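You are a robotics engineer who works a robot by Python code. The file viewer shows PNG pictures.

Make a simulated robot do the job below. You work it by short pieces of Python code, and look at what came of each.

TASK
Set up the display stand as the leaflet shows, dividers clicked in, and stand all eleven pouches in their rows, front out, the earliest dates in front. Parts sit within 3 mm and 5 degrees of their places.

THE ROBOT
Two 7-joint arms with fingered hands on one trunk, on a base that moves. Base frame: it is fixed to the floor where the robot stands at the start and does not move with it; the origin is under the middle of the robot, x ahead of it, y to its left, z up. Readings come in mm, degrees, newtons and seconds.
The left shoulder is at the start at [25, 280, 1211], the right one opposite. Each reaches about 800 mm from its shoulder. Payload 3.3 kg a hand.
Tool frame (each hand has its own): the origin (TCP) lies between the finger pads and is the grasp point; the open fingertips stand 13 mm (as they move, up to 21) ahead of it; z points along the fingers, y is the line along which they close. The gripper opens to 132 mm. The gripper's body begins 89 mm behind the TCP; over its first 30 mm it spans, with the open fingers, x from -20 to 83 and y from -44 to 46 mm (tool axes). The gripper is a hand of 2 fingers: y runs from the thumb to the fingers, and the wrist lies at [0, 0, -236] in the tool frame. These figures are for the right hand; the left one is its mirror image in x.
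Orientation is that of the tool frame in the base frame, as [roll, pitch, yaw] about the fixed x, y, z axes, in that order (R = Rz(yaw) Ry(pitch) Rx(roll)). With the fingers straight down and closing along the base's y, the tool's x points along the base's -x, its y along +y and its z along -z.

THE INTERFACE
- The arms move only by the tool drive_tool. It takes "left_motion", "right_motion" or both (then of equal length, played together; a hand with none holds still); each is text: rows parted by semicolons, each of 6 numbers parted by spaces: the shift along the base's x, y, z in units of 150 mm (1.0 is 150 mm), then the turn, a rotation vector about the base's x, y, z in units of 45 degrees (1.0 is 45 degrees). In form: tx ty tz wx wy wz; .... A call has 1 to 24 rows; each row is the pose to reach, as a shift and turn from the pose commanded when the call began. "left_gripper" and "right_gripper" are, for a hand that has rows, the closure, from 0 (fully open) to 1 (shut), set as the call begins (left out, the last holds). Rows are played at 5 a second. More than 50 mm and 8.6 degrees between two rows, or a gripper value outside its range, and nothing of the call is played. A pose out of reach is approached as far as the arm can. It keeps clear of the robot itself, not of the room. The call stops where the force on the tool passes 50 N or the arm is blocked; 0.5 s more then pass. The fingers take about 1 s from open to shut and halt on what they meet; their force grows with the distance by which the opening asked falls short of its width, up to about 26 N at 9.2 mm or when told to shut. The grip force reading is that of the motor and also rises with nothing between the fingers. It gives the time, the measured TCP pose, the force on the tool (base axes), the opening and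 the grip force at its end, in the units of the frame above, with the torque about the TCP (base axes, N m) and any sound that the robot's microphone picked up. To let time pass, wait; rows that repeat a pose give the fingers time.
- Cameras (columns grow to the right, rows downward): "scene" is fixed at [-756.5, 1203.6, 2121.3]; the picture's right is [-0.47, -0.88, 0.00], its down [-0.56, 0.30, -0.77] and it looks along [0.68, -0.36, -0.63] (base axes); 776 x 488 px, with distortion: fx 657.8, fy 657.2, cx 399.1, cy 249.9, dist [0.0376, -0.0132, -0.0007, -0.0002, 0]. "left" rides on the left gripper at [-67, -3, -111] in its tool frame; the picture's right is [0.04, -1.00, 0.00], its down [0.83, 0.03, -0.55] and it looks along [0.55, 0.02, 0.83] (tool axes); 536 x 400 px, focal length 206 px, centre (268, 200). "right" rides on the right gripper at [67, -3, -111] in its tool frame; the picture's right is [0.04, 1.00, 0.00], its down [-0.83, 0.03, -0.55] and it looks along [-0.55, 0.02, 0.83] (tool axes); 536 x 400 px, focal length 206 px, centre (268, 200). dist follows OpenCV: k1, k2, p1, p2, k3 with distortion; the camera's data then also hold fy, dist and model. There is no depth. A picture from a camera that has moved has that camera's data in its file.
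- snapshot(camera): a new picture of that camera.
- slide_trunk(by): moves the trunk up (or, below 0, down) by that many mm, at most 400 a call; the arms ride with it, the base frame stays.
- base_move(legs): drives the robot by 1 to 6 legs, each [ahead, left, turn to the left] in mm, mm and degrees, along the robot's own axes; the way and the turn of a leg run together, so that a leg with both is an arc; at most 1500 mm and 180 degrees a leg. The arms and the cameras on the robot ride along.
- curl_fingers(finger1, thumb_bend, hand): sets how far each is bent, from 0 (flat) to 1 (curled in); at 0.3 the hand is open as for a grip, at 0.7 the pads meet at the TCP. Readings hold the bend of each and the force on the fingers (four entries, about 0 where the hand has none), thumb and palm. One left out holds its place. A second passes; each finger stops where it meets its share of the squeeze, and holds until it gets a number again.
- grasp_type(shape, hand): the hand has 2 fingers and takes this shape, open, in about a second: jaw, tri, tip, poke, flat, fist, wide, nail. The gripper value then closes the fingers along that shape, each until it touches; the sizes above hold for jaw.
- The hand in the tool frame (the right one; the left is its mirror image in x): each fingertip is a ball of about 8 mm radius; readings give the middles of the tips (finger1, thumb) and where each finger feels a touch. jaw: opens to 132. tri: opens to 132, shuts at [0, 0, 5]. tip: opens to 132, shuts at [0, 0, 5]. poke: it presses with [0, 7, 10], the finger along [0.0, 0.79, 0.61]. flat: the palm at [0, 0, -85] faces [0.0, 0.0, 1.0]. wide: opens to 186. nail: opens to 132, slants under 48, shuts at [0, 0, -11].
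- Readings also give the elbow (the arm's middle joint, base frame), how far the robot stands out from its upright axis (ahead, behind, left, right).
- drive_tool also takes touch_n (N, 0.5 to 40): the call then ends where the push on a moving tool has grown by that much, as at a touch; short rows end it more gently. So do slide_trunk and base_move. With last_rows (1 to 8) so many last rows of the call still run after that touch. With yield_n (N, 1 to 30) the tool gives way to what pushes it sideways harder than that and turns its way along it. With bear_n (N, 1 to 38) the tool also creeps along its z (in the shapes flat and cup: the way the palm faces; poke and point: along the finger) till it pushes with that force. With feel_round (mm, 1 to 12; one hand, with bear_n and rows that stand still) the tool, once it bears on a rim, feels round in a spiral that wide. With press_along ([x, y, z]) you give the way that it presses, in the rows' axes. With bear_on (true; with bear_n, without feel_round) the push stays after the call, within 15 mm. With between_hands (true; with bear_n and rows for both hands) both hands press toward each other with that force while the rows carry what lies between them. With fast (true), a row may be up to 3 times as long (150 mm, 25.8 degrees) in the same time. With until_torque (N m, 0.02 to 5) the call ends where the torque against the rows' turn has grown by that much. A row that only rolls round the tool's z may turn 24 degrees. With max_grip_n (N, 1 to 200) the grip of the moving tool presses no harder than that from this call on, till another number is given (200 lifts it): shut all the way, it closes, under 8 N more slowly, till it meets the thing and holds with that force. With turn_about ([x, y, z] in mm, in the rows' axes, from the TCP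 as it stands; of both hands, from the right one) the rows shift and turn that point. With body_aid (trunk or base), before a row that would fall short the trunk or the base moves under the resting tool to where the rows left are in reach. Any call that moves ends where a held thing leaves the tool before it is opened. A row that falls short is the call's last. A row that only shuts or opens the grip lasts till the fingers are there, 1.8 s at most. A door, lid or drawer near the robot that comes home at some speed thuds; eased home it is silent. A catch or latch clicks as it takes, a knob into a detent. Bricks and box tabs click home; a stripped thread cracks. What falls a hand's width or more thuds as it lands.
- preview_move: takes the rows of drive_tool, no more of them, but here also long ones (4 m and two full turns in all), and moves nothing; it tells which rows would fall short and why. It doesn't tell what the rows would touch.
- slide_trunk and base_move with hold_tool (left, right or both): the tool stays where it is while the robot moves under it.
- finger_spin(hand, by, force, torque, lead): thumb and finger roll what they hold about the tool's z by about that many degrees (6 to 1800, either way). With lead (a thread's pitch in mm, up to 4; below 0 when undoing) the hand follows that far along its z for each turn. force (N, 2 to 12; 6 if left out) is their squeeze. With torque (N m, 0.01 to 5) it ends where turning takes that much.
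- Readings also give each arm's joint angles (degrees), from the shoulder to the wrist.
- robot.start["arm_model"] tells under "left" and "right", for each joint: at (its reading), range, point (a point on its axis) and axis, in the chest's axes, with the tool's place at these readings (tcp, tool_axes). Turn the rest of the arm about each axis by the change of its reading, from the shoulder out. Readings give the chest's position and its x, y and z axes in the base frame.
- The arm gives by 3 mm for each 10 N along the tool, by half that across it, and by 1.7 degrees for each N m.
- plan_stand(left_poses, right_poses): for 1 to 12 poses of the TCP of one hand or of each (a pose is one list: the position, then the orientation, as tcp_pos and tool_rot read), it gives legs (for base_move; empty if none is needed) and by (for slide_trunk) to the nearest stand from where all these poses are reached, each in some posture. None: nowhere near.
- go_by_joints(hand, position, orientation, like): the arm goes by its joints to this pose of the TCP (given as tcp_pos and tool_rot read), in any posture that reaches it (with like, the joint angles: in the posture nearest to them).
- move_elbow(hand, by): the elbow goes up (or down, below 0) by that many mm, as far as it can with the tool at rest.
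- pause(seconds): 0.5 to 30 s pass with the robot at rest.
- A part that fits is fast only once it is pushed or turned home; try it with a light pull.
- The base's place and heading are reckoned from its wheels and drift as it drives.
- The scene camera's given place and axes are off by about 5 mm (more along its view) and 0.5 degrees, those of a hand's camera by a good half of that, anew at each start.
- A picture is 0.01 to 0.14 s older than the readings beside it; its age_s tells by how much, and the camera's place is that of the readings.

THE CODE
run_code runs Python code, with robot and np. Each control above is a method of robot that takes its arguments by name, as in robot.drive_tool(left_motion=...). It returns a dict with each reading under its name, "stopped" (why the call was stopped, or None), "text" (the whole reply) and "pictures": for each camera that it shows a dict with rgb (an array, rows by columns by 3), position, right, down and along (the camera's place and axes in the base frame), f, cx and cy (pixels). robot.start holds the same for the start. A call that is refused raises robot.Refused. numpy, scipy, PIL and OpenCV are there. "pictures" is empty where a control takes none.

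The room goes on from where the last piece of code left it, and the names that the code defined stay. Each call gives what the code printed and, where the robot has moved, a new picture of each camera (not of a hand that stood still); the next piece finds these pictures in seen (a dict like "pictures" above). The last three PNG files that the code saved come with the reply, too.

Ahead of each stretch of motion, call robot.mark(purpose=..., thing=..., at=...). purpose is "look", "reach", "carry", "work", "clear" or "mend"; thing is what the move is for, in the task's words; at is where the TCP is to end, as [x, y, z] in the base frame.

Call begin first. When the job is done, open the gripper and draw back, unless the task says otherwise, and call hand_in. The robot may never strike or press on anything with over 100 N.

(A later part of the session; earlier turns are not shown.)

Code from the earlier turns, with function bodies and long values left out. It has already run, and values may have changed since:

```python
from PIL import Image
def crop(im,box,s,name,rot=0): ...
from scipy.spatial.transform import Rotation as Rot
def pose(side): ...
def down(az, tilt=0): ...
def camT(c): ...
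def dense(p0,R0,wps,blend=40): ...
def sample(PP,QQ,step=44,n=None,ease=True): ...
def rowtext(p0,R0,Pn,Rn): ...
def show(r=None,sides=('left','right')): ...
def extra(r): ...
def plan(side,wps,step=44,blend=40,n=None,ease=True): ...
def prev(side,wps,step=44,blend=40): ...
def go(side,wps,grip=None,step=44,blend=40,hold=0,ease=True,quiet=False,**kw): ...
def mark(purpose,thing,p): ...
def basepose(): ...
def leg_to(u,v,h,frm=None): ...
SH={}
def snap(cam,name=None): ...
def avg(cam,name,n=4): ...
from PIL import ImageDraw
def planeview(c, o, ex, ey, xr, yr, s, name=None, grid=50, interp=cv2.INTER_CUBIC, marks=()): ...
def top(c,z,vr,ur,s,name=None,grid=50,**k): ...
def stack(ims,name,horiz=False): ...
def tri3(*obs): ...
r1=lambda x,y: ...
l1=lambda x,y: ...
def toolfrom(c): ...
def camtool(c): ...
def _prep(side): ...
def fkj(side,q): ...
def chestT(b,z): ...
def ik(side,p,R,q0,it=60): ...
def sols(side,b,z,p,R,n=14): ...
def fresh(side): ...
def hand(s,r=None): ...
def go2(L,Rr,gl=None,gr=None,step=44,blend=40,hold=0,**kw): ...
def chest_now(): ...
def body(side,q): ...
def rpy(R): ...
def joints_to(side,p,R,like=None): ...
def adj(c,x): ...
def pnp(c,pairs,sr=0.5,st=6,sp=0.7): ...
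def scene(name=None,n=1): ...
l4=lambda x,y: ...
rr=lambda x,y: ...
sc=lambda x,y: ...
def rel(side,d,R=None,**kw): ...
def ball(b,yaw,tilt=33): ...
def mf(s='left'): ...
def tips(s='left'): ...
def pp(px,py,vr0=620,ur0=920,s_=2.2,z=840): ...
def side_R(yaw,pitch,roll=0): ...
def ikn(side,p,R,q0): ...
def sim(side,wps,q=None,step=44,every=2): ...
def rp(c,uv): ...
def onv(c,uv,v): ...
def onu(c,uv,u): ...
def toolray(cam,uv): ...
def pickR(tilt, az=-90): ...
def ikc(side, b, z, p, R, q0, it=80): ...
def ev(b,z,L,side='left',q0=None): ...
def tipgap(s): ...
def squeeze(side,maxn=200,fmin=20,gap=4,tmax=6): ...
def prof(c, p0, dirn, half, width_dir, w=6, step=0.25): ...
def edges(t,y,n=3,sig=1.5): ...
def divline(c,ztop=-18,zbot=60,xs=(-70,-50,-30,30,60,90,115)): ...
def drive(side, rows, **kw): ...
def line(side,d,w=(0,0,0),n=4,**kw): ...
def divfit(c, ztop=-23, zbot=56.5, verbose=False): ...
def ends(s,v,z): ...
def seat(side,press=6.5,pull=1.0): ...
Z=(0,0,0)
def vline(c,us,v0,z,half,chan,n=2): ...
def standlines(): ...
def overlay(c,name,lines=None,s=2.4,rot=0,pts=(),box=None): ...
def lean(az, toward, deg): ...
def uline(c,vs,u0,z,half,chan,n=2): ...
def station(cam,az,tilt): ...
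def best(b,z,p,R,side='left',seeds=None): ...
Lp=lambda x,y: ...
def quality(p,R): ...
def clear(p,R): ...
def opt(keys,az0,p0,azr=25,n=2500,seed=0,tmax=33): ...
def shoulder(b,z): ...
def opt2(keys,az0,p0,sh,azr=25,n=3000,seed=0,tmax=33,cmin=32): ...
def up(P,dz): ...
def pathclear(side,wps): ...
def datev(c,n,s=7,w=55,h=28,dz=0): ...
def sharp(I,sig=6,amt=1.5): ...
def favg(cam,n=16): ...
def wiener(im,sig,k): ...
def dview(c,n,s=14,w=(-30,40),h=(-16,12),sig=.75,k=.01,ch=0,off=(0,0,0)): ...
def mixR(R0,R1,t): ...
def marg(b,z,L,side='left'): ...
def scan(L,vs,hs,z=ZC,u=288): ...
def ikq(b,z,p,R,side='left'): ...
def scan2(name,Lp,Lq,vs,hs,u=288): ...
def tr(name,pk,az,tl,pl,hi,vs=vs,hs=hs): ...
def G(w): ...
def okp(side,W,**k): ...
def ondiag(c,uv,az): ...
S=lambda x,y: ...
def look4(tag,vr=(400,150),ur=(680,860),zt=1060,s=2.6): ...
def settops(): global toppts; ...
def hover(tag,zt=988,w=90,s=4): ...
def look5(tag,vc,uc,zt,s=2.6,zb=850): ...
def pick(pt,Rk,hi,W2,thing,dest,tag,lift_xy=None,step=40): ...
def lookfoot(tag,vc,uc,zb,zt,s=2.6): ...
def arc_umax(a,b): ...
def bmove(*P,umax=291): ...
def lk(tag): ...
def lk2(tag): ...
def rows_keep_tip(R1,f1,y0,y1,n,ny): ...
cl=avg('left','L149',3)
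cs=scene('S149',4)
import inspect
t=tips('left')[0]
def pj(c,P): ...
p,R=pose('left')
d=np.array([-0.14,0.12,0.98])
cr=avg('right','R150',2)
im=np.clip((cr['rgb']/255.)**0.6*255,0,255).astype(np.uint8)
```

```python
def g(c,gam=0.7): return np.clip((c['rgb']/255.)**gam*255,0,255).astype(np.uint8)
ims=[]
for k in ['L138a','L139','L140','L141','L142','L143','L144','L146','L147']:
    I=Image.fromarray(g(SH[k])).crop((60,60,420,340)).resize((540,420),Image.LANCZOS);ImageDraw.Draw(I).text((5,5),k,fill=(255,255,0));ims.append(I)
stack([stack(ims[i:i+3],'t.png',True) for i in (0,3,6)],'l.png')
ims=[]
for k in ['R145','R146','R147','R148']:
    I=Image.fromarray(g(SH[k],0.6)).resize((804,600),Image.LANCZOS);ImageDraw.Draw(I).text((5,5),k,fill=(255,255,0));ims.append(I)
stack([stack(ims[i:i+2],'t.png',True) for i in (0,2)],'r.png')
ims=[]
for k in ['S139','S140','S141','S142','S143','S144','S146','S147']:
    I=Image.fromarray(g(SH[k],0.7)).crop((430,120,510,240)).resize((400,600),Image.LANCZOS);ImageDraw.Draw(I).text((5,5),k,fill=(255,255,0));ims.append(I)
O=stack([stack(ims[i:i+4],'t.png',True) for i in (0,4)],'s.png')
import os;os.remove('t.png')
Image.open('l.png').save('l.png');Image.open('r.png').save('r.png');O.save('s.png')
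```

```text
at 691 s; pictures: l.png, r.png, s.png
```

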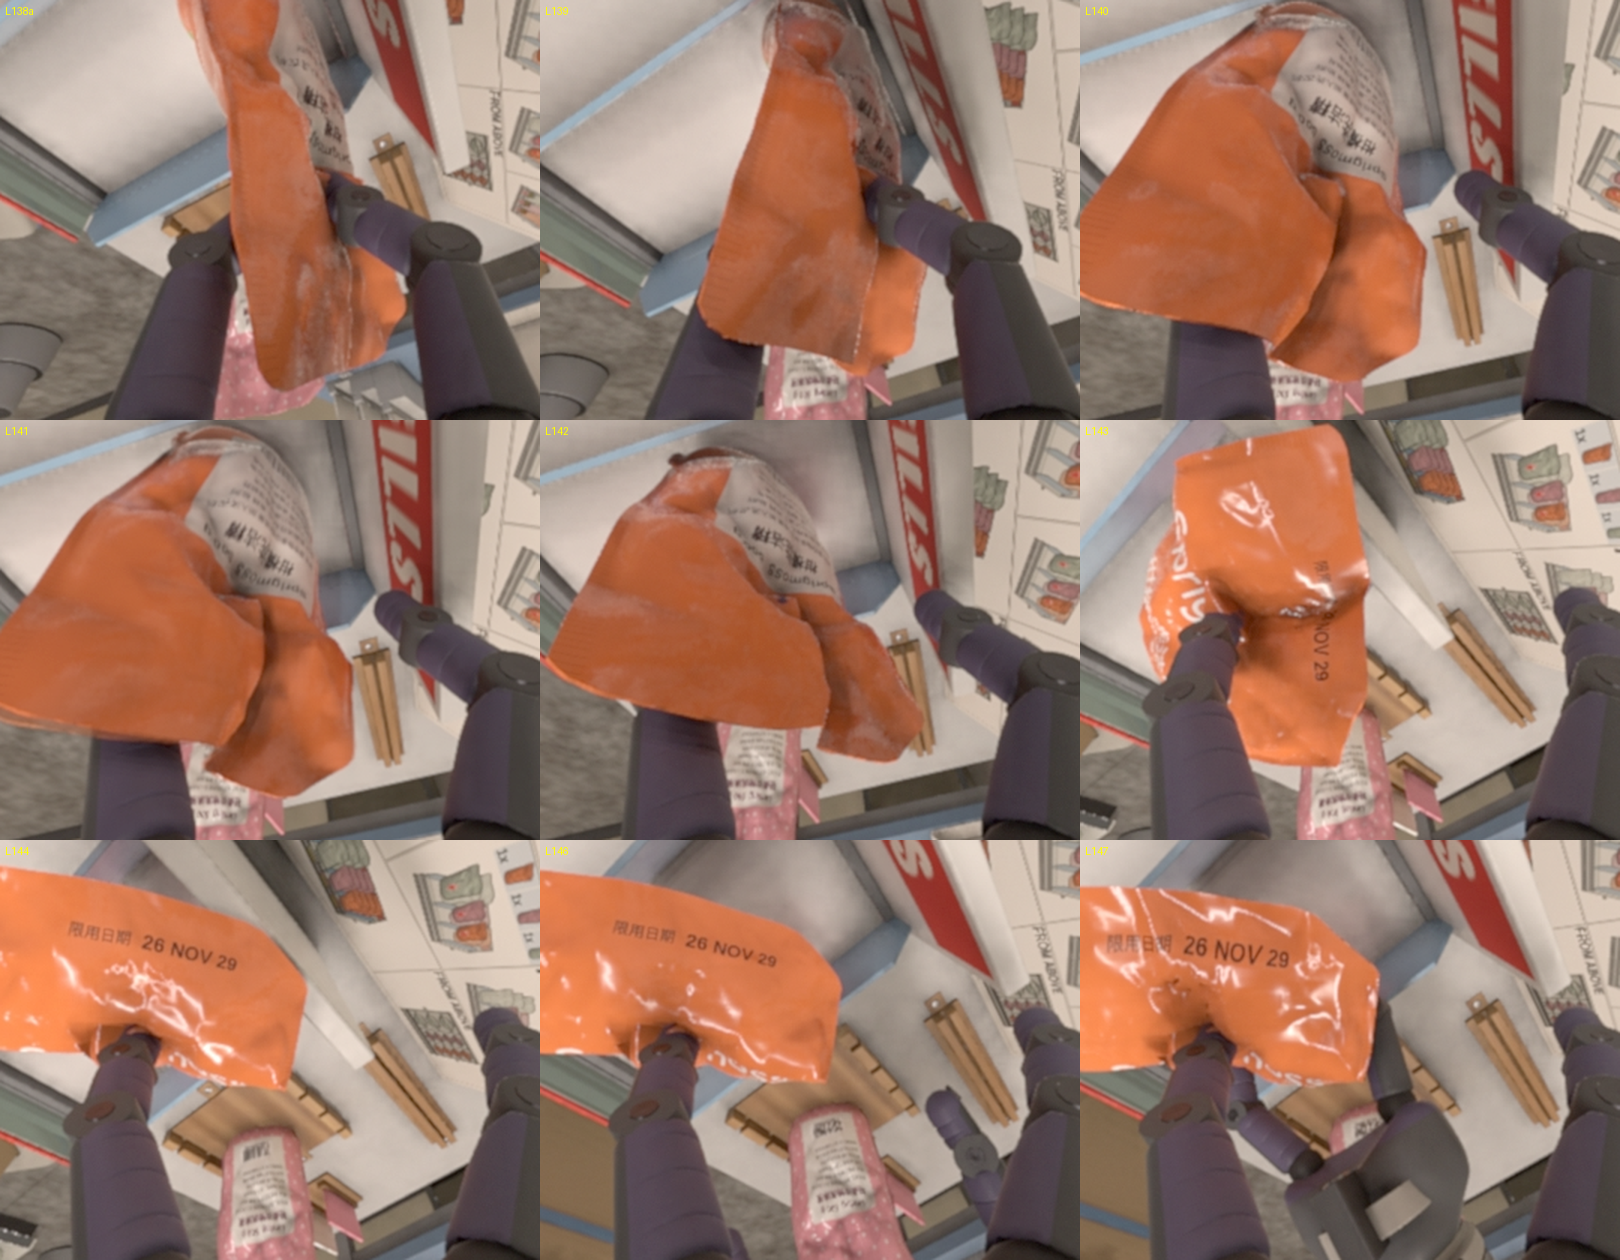

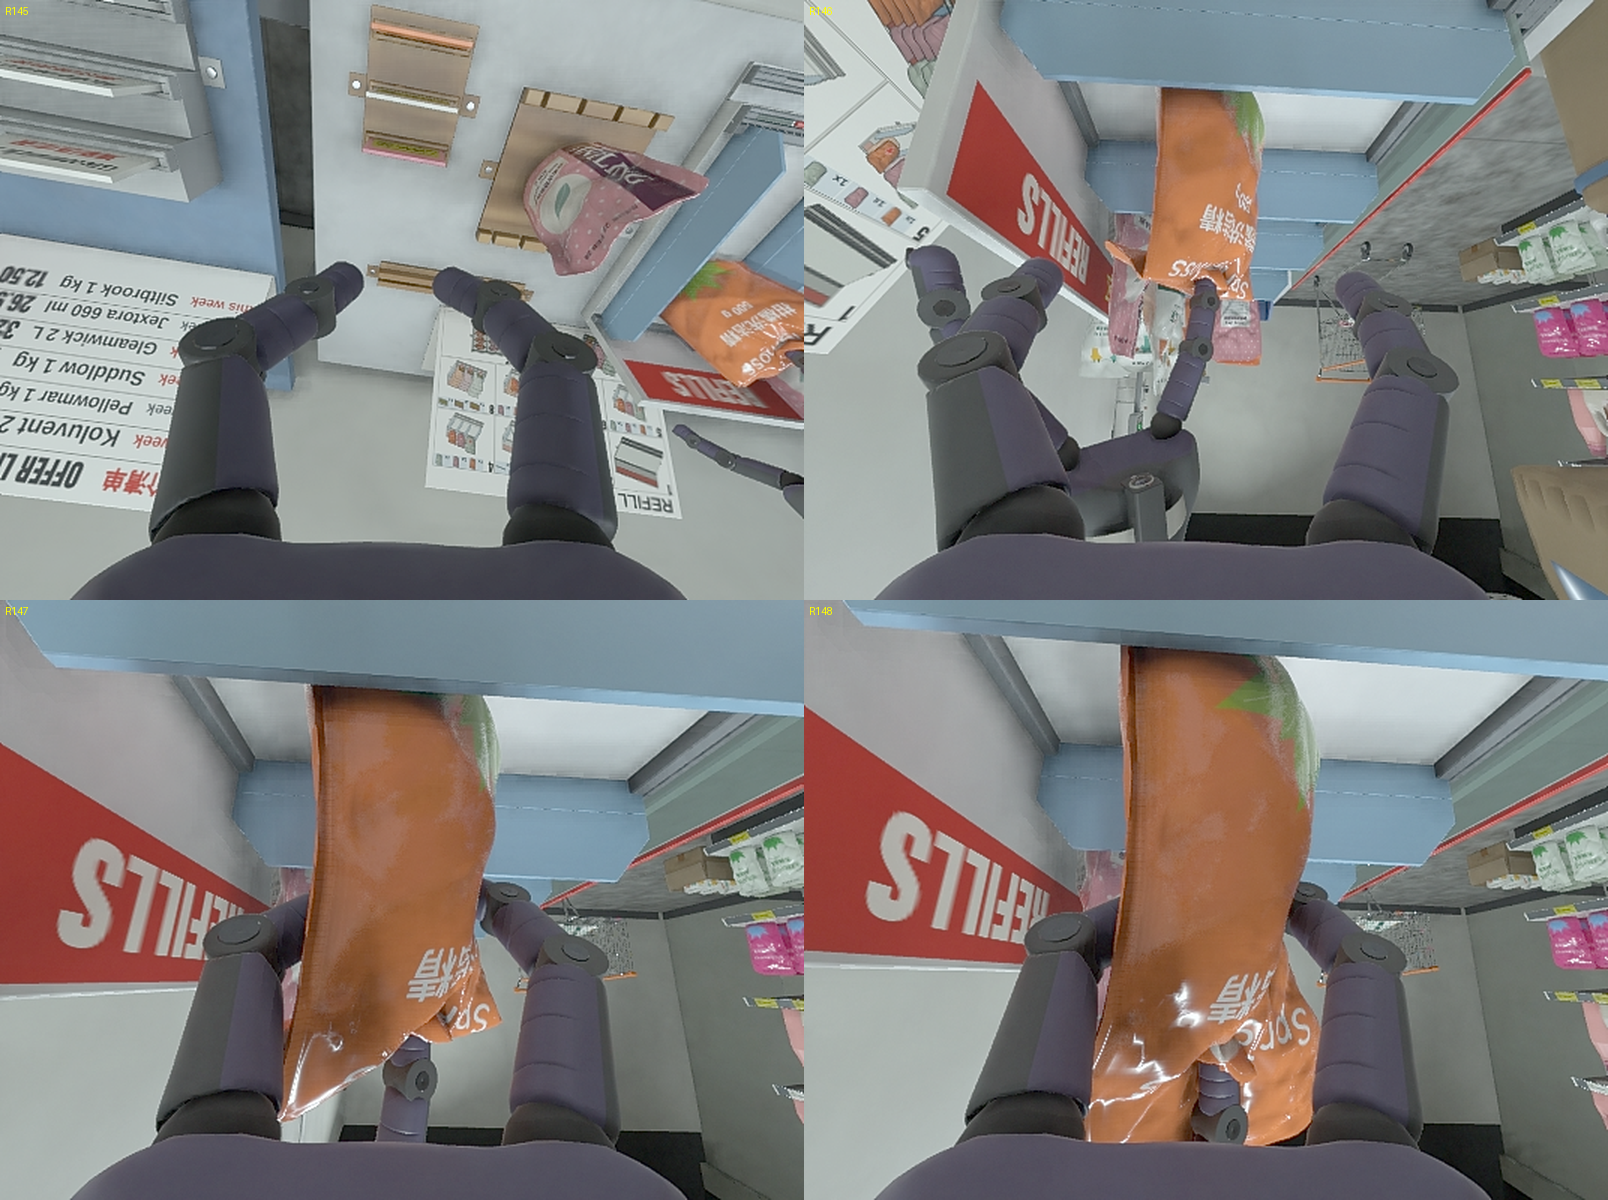

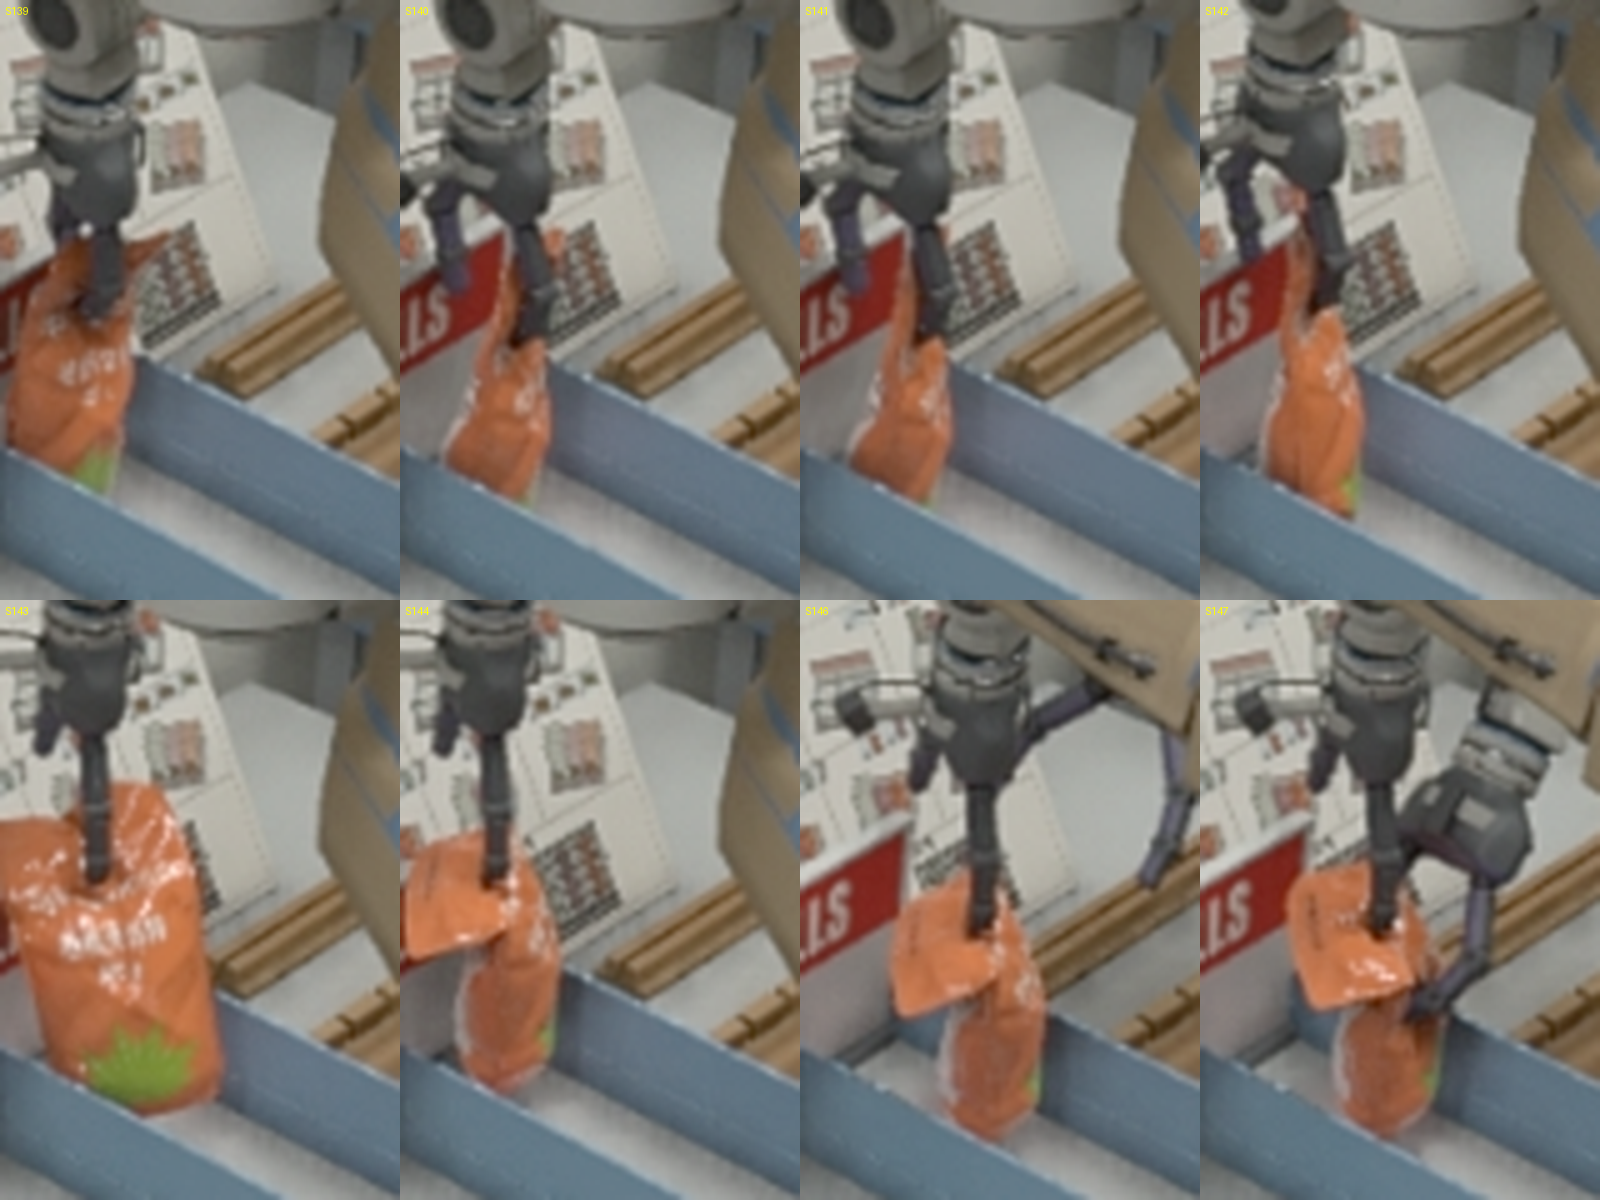

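```python
p,R=pose('left');t=tips('left')[0]
ax=np.array([np.cos(np.radians(146)),np.sin(np.radians(146)),0])
for a in (20,30,35,40,50):
    Q=Rot.from_rotvec(np.radians(a)*ax).as_matrix()
    p2=t+Q@(p-t);R2=Q@R
    print(a,p2.round(),'z',R2[:,2].round(2),'cam',(p2+R2@np.array([-67,-3,-111])).round(),'wrist',(p2-236*R2[:,2]).round(),'thumb',(p2+R2@np.array([0,-75,5])).round(),okp('left',[(p2,R2)]))
```

```text
3 rows: every row is in reach
left fingertips at the last pose, as now bent (base frame): [[670.0, 190.0, 1010.0], [814.0, 159.0, 1036.0]]
20 [ 763.  -64. 1020.] z [ 0.  -0.4 -0.9] cam [ 799.   33. 1099.] wrist [ 759.   33. 1235.] thumb [ 827. -102. 1033.] True
6 rows: every row is in reach
left fingertips at the last pose, as now bent (base frame): [[669.0, 191.0, 1010.0], [815.0, 164.0, 1033.0]]
30 [ 765.  -61. 1018.] z [-0.1 -0.5 -0.8] cam [ 808.   46. 1078.] wrist [ 781.   66. 1216.] thumb [ 830.  -97. 1030.] True
6 rows: every row is in reach
left fingertips at the last pose, as now bent (base frame): [[671.0, 191.0, 1010.0], [816.0, 166.0, 1032.0]]
35 [ 766.  -59. 1017.] z [-0.1 -0.6 -0.8] cam [ 811.   51. 1067.] wrist [ 792.   82. 1204.] thumb [ 832.  -94. 1028.] True
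7 rows: every row is in reach
left fingertips at the last pose, as now bent (base frame): [[670.0, 192.0, 1009.0], [816.0, 168.0, 1030.0]]
40 [ 767.  -58. 1016.] z [-0.1 -0.7 -0.7] cam [ 814.   56. 1056.] wrist [ 801.   96. 1191.] thumb [ 833.  -92. 1026.] True
9 rows: every row is in reach
left fingertips at the last pose, as now bent (base frame): [[670.0, 193.0, 1008.0], [817.0, 172.0, 1026.0]]
50 [ 769.  -56. 1013.] z [-0.2 -0.8 -0.6] cam [ 819.   63. 1031.] wrist [ 819.  122. 1160.] thumb [ 836.  -88. 1021.] True
at 694 s; pictures: scene
```

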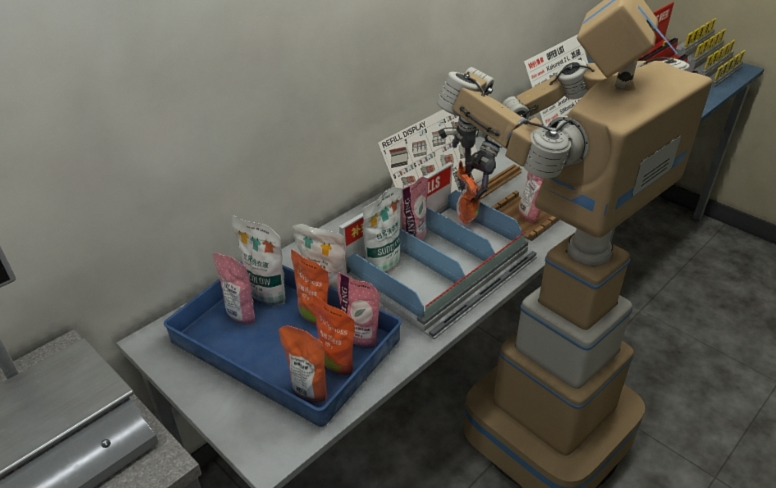

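```python
p,R=pose('left');t=tips('left')[0]
rows=[]
for a in (4,9,14,19,24,29,33,35,35,35,35):
    Q=Rot.from_rotvec(np.radians(a)*ax).as_matrix();rows.append((t+Q@(p-t)-p,a*ax))
mark('mend','orange pouch',p+rows[-1][0])
r=drive('left',rows)
print(mf('left'),mf('right'),tipgap('right'),tips('left'));show(sides=('right',))
cr=avg('right','R151',2);cs=scene('S151',3)
crop(g(cr,0.6),(180,200,390,375),5,'r.png');crop(cs['rgb'],(400,110,540,250),7,'s.png')
```

```text
>> left joints allow a turn about the tool's z of: [140.0, -270.0]
  >> stops so far: 2
t 696.4 stopped: None {}
left p [ 769.9  -57.8 1016.8] z [-0.105, -0.588, -0.802] x [-0.495, -0.669, 0.555] F [ -1.7  -2.7 -34. ] M [-0.86, -2.25, 0.23] w 132.2 gf 0.1 
   q [88.9, 16.9, -105.3, 61.2, -49.0, 33.5, -64.0] elbow [ 610.3  218.8 1320.9]
[ -1.8  -3.5 -34.1] [ 1.5  3.9 28.7] 9.060127693210188 [array([704. , -26.1, 995.2]), array([ 833.6,  -94.4, 1030.6])]
t 696.4 stopped: None {}
right p [712.1 -41.9 928.3] z [-0.005, 0.683, -0.73] x [0.005, -0.73, -0.683] F [ 2.8  3.3 27.7] M [0.04, 0.37, -0.01] w 19.6 gf 18.2 
   q [76.4, 1.2, -114.5, 60.4, -23.3, 20.3, -24.5] elbow [ 566.2 -376.5 1251.8]
at 697 s; pictures: scene, left, r.png, s.png
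```

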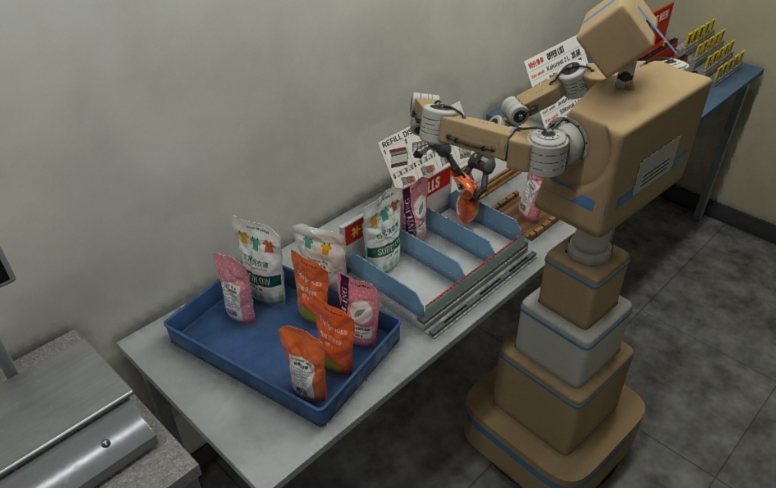

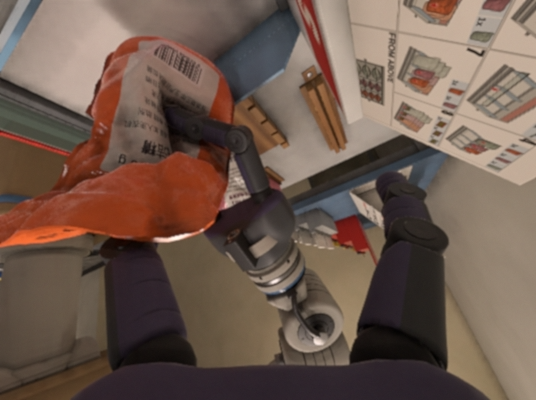

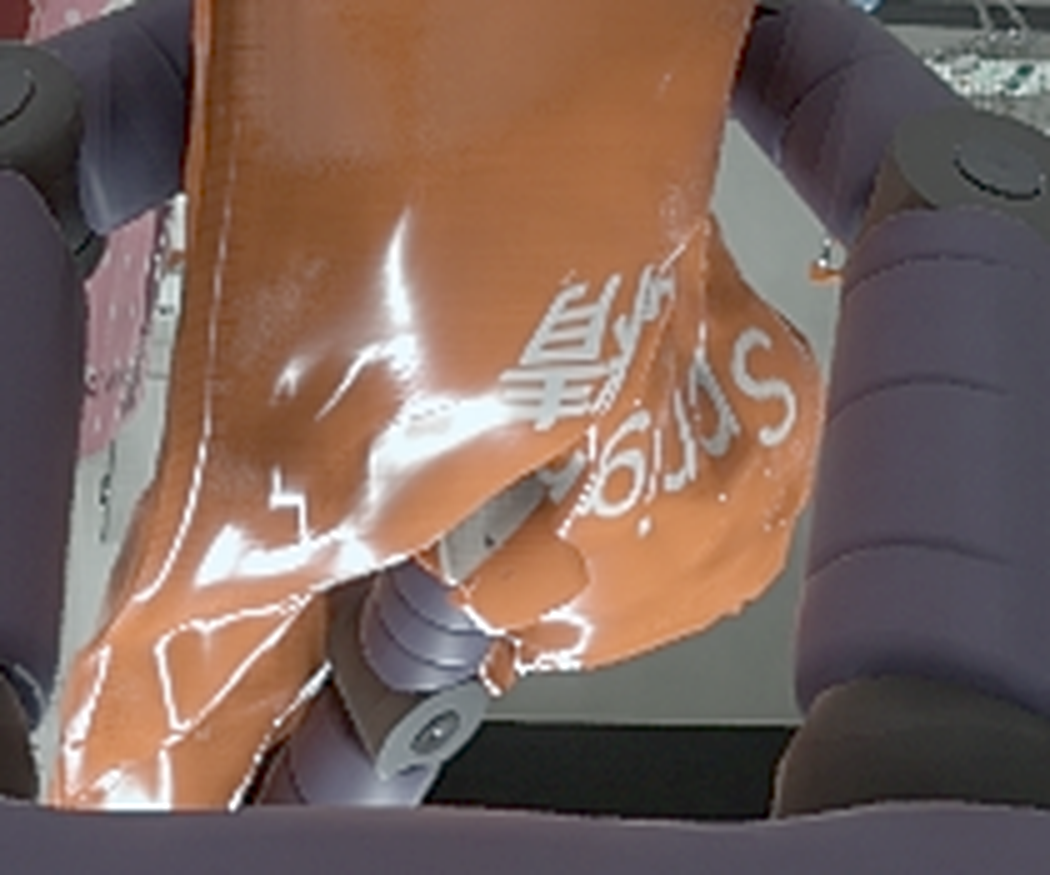

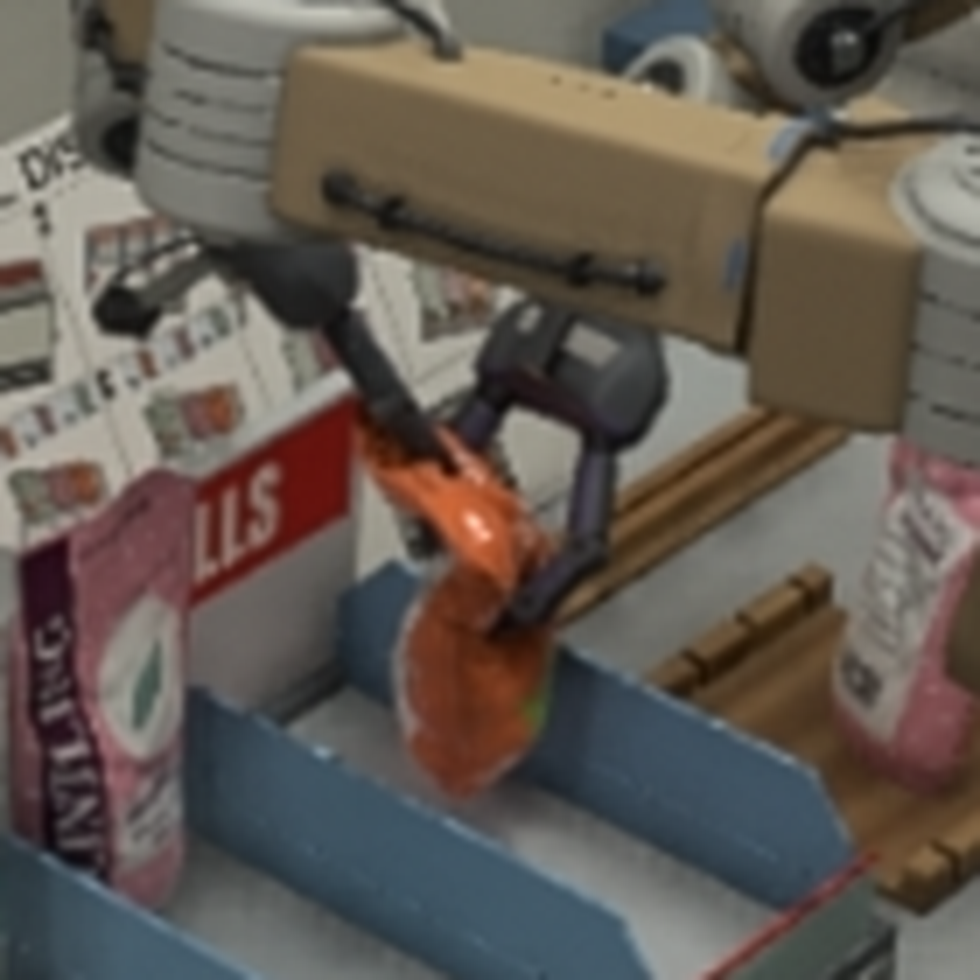

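```python
p,R=pose('left');d=np.array([0.03,0.05,1.0])
mark('mend','orange pouch',p+15*d)
r=drive('left',[(d*k,Z) for k in (3,6,9,12,15,15,15,15,15)])
print(mf('left'),mf('right'),tipgap('right'),tips('left'));show(sides=('right',))
cr=avg('right','R152',2);cs=scene('S152',3)
I=overlay(dict(cr,rgb=g(cr,0.6)),'r.png',lines=[],s=5,pts=[tips('left')[0]],box=(180,200,390,375));crop(cs['rgb'],(400,110,540,250),7,'s.png')
```

```text
>> left joints allow a turn about the tool's z of: [140.0, -260.0]
  >> stops so far: 2
t 699.3 stopped: None {}
left p [ 768.5  -59.7 1033.7] z [-0.104, -0.606, -0.788] x [-0.497, -0.655, 0.569] F [ -1.9  -2.6 -46. ] M [-1.08, -3.1, 0.14] w 131.5 gf 0.0 
   q [90.0, 18.5, -103.8, 63.5, -49.4, 33.6, -63.4] elbow [ 606.6  226.2 1326.2]
[ -2.   -2.2 -46.3] [ 2.   1.7 41.4] 5.999545449849641 [array([ 704.2,  -29.1, 1013.1]), array([ 832.4,  -96.1, 1047.1])]
t 699.3 stopped: None {}
right p [713.1 -41.  932.3] z [-0.008, 0.688, -0.725] x [0.003, -0.725, -0.688] F [ 2.2  1.2 41.1] M [0.07, 0.57, -0.03] w 21.1 gf 17.8 
   q [76.9, 1.5, -114.1, 60.9, -23.5, 20.7, -24.1] elbow [ 572.3 -377.6 1256.4]
at 700 s; pictures: scene, right, left, r.png, s.png
```

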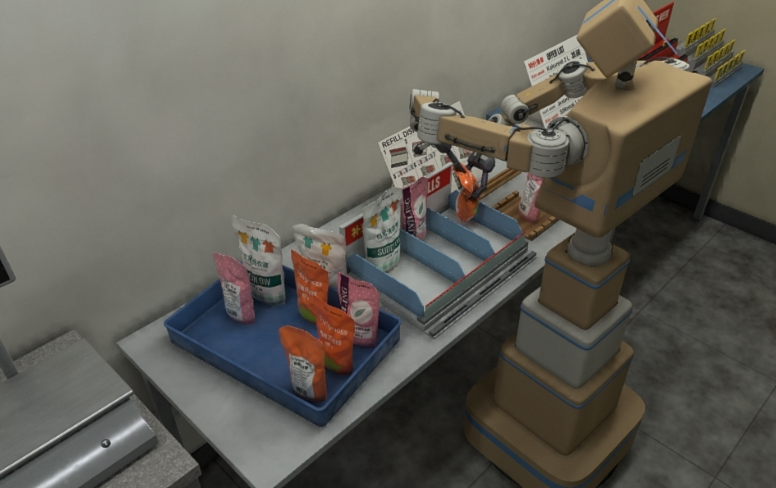

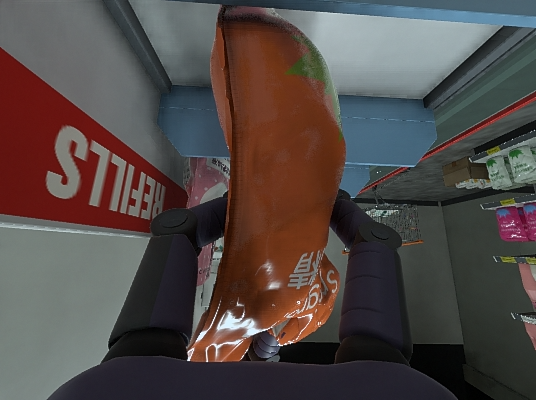

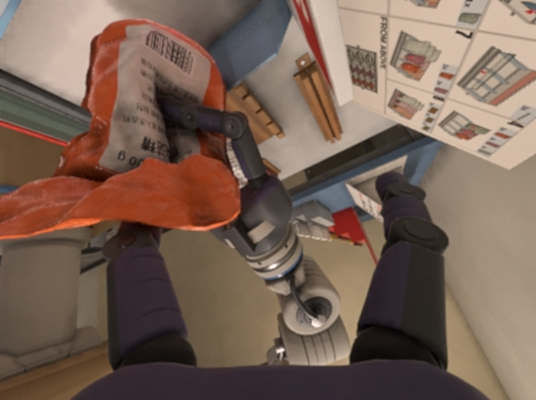

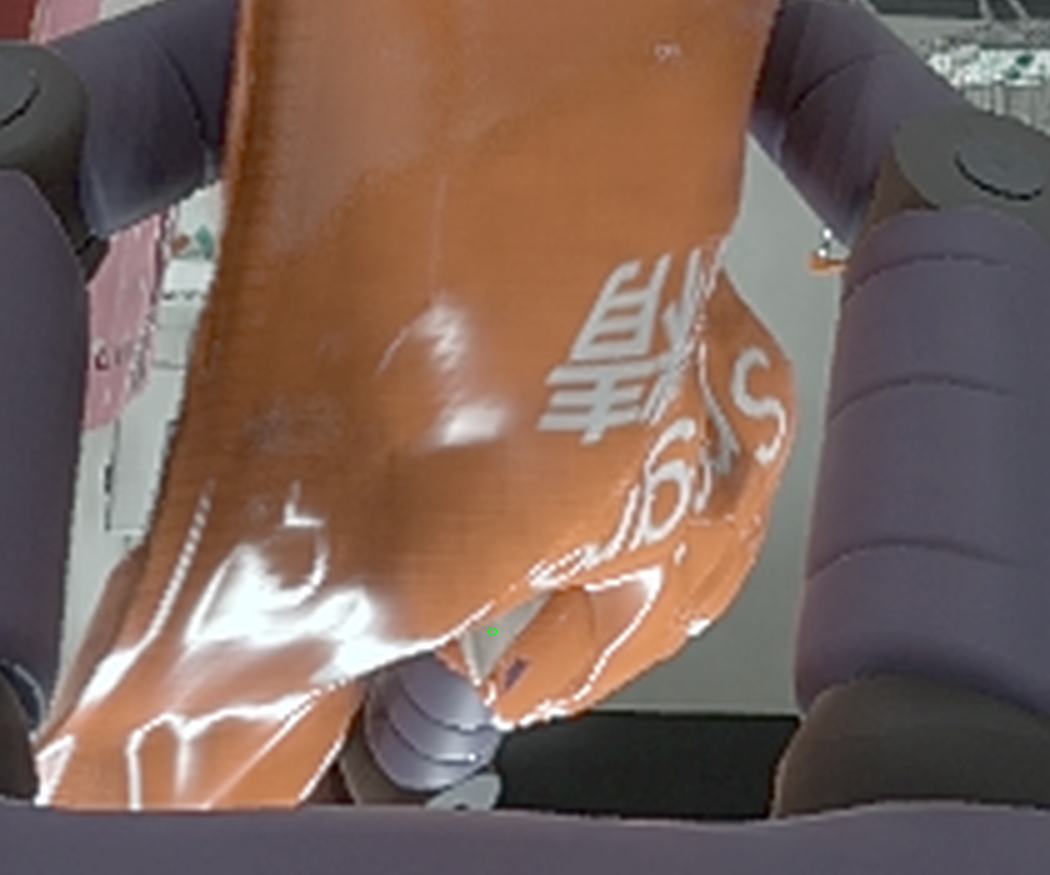

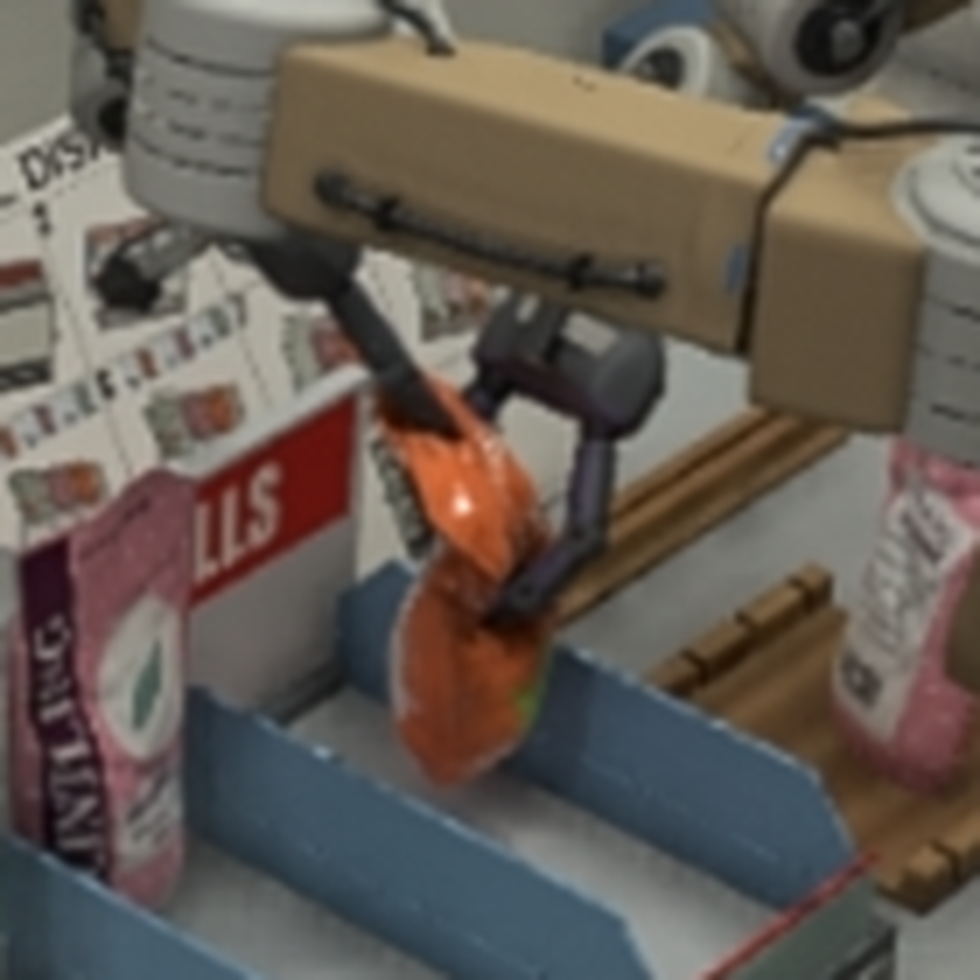

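```python
p,R=pose('left');d=np.array([-0.03,-0.05,-1.0])
mark('mend','orange pouch',p+42*d)
r=drive('left',[(d*k,Z) for k in (6,14,22,30,38,42,42,42)])
print(mf('left'),mf('right'),tipgap('right'),tips('left'));show(sides=('right',))
cr=avg('right','R153',4);cl=avg('left','L153',4);cs=scene('S153',3)
I=overlay(dict(cr,rgb=g(cr,0.6)),'r.png',lines=[],s=8,pts=[tips('left')[0]],box=(210,240,340,365))
ims=[]
for k,b in (('L143',(110,140,210,240)),('L144',(100,140,200,240)),('L146',(100,140,200,240)),('L147',(100,140,200,240)),('R146',(235,160,300,225)),('R147',(235,245,335,345))):
    I=Image.fromarray(g(SH[k],0.55)).crop(b).resize((500,500),Image.BICUBIC);ImageDraw.Draw(I).text((5,5),k,fill=(255,255,0));ims.append(I)
stack([stack(ims[i:i+3],'l.png',True) for i in (0,3)],'l.png')
```

```text
>> left joints allow a turn about the tool's z of: [140.0, -270.0]
  >> stops so far: 2
t 702.2 stopped: None {}
left p [763.6 -57.8 993.6] z [-0.145, -0.571, -0.808] x [-0.475, -0.676, 0.564] F [  1.1   0.1 -13.2] M [-0.17, -0.97, 0.08] w 130.8 gf 0.0 
   q [87.1, 13.4, -108.7, 55.4, -48.4, 37.3, -64.9] elbow [ 609.1  203.9 1306.9]
[  1.4   0.2 -13.9] [-1.1  0.1  9. ] 9.76451047468203 [array([700.8, -27.6, 975.8]), array([ 827.8,  -95.1, 1002.4])]
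t 702.2 stopped: None {}
right p [708.4 -45.3 917.9] z [-0.001, 0.672, -0.741] x [0.005, -0.741, -0.672] F [-0.5 -0.   8.2] M [-0.01, 0.03, -0.08] w 19.1 gf 18.3 
   q [75.6, 1.1, -115.0, 60.2, -23.2, 19.4, -24.9] elbow [ 570.8 -378.4 1251.1]
at 704 s; pictures: scene, right, left, r.png, l.png
```

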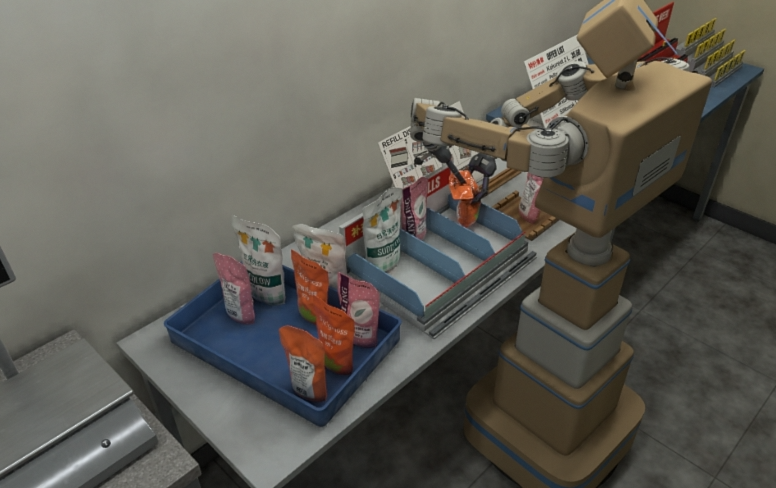

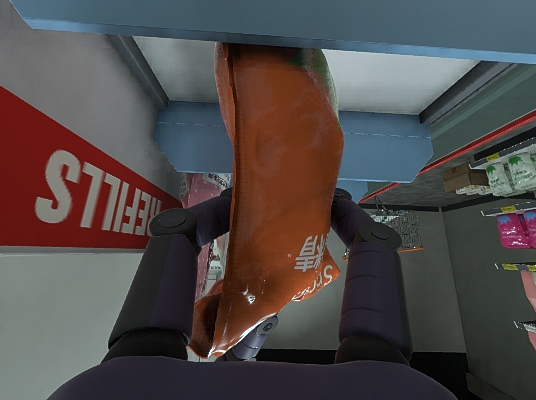

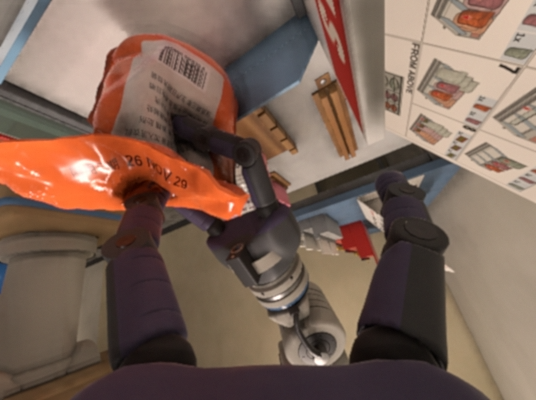

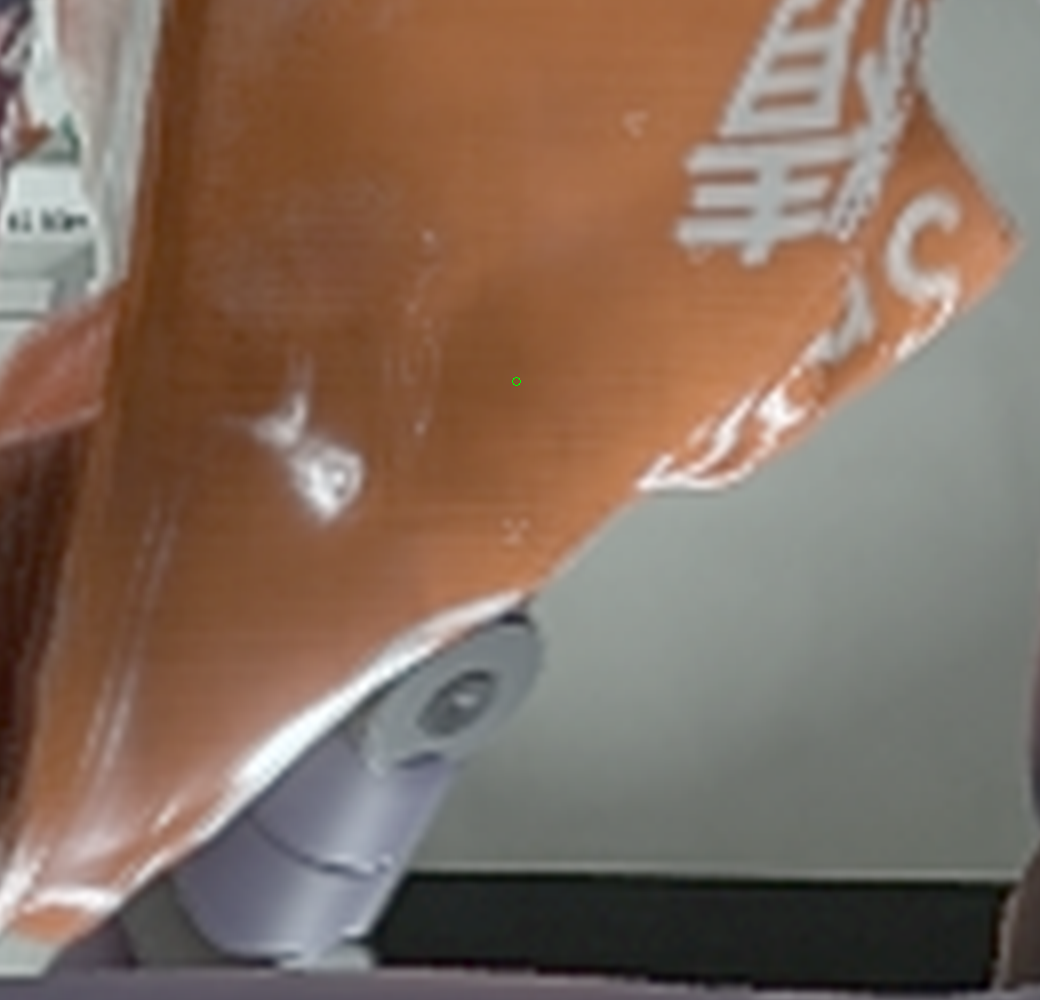

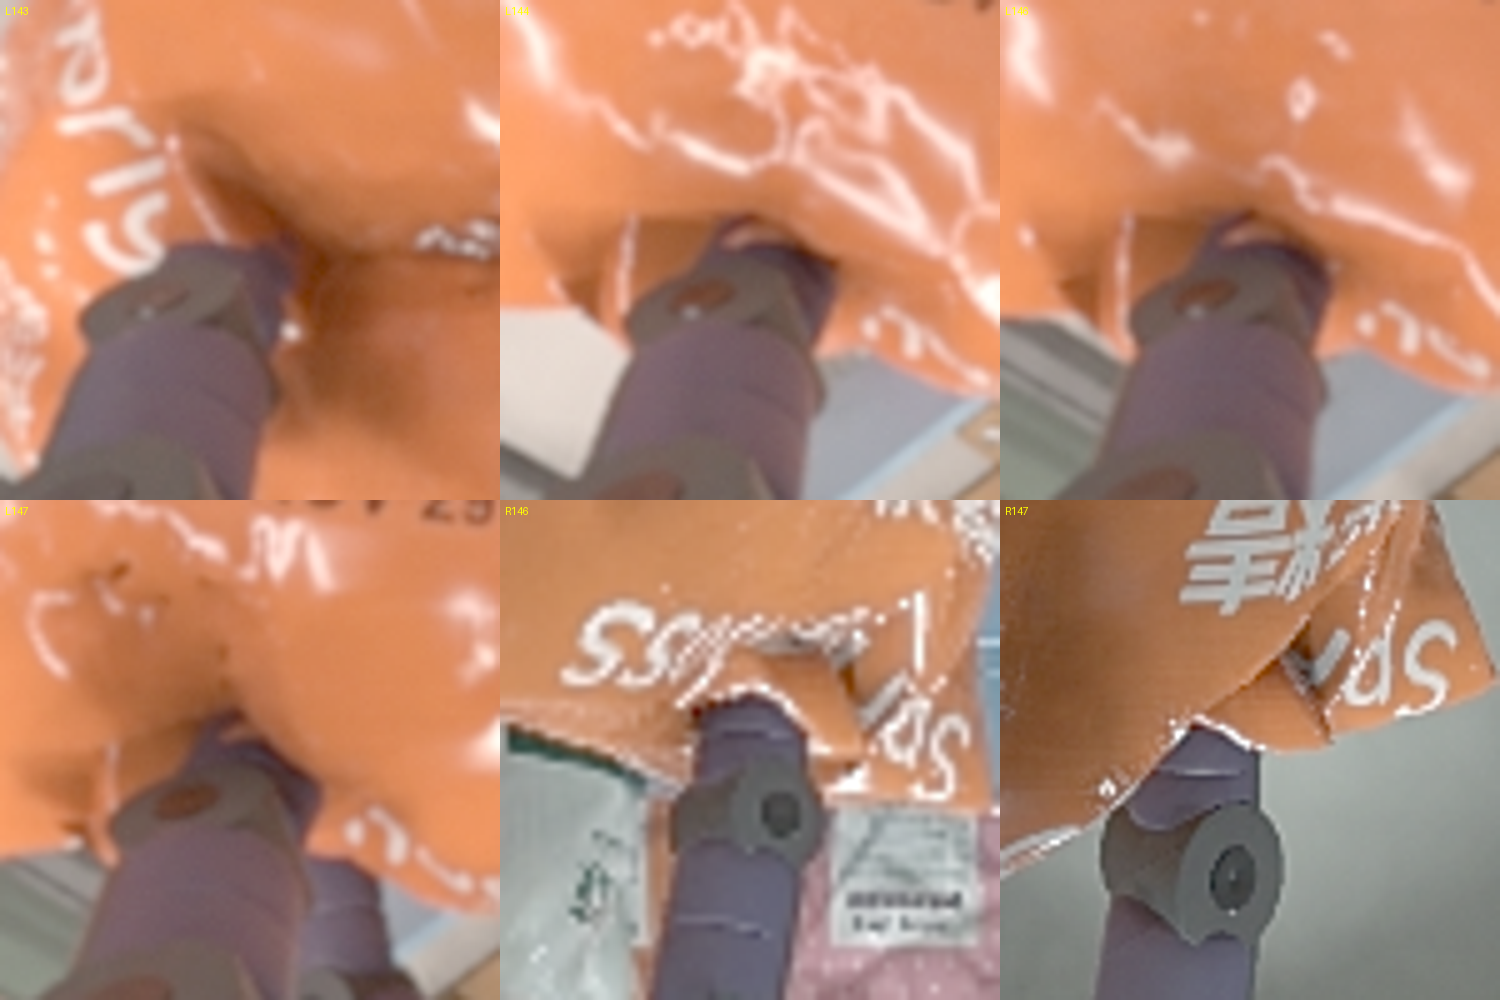

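```python
t=tips('left')[0]
for xa,la,an in ((295,205,25),(295,205,35),(295,205,45),(305,215,35),(285,195,35),(285,195,45)):
    R2=lean(xa,la,an);p2=t-R2@np.array([0,33,10])
    print(xa,an,p2.round(),'cam',(p2+R2@np.array([-67,-3,-111])).round(),'wrist',(p2-236*R2[:,2]).round(),'thumb',(p2+R2@np.array([0,-33,10])).round(),'knuckle',(p2+R2@np.array([0,62,-42])).round());okp('left',[(p2,R2)])
p,R=pose('right');print('right knuckles',p+R@np.array([0,62,-50]),p+R@np.array([0,-45,-50]),'palm',p-85*R[:,2])
```

```text
295 25 [724. -17. 999.] cam [ 656.   25. 1101.] wrist [ 634.  -59. 1213.] thumb [ 755.   -2. 1004.] knuckle [ 657.  -48. 1011.]
12 rows: every row is in reach
left fingertips at the last pose, as now bent (base frame): [[644.0, 161.0, 967.0], [743.0, 256.0, 1029.0]]
295 35 [ 720.  -19. 1003.] cam [ 636.   16. 1096.] wrist [ 597.  -76. 1196.] thumb [ 750.   -5. 1014.] knuckle [ 652.  -50. 1002.]
12 rows: every row is in reach
left fingertips at the last pose, as now bent (base frame): [[646.0, 163.0, 960.0], [735.0, 249.0, 1045.0]]
295 45 [ 716.  -21. 1006.] cam [ 618.    8. 1087.] wrist [ 564.  -91. 1173.] thumb [ 743.   -8. 1023.] knuckle [649. -52. 992.]
13 rows: left hand would fall short: row 13 (row 13: the arm would meet the robot's body; short by 4.0 mm and 5.0 degrees; the last pose is in reach with the trunk moved by 50.0 mm; with body_aid the robot looks for a place from which the rows are in reach)
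left fingertips at the last pose, as now bent (base frame): [[649.0, 165.0, 954.0], [726.0, 240.0, 1059.0]]
305 35 [ 718.  -15. 1003.] cam [ 630.    4. 1096.] wrist [ 607.  -93. 1196.] thumb [ 745.    3. 1014.] knuckle [ 657.  -58. 1002.]
13 rows: every row is in reach
left fingertips at the last pose, as now bent (base frame): [[652.0, 159.0, 961.0], [724.0, 259.0, 1045.0]]
285 35 [ 721.  -22. 1003.] cam [ 645.   27. 1096.] wrist [ 591.  -57. 1196.] thumb [ 753.  -14. 1014.] knuckle [ 649.  -41. 1002.]
11 rows: every row is in reach
left fingertips at the last pose, as now bent (base frame): [[643.0, 168.0, 961.0], [744.0, 237.0, 1045.0]]
285 45 [ 716.  -23. 1006.] cam [ 625.   22. 1087.] wrist [ 555.  -67. 1173.] thumb [ 746.  -15. 1023.] knuckle [645. -42. 992.]
12 rows: every row is in reach
left fingertips at the last pose, as now bent (base frame): [[646.0, 170.0, 956.0], [734.0, 230.0, 1059.0]]
right knuckles [646.4 -79.2 954.8] [753.4 -78.7 955.1] palm [ 708.5 -102.4  980.9]
at 707 s; pictures: scene
```

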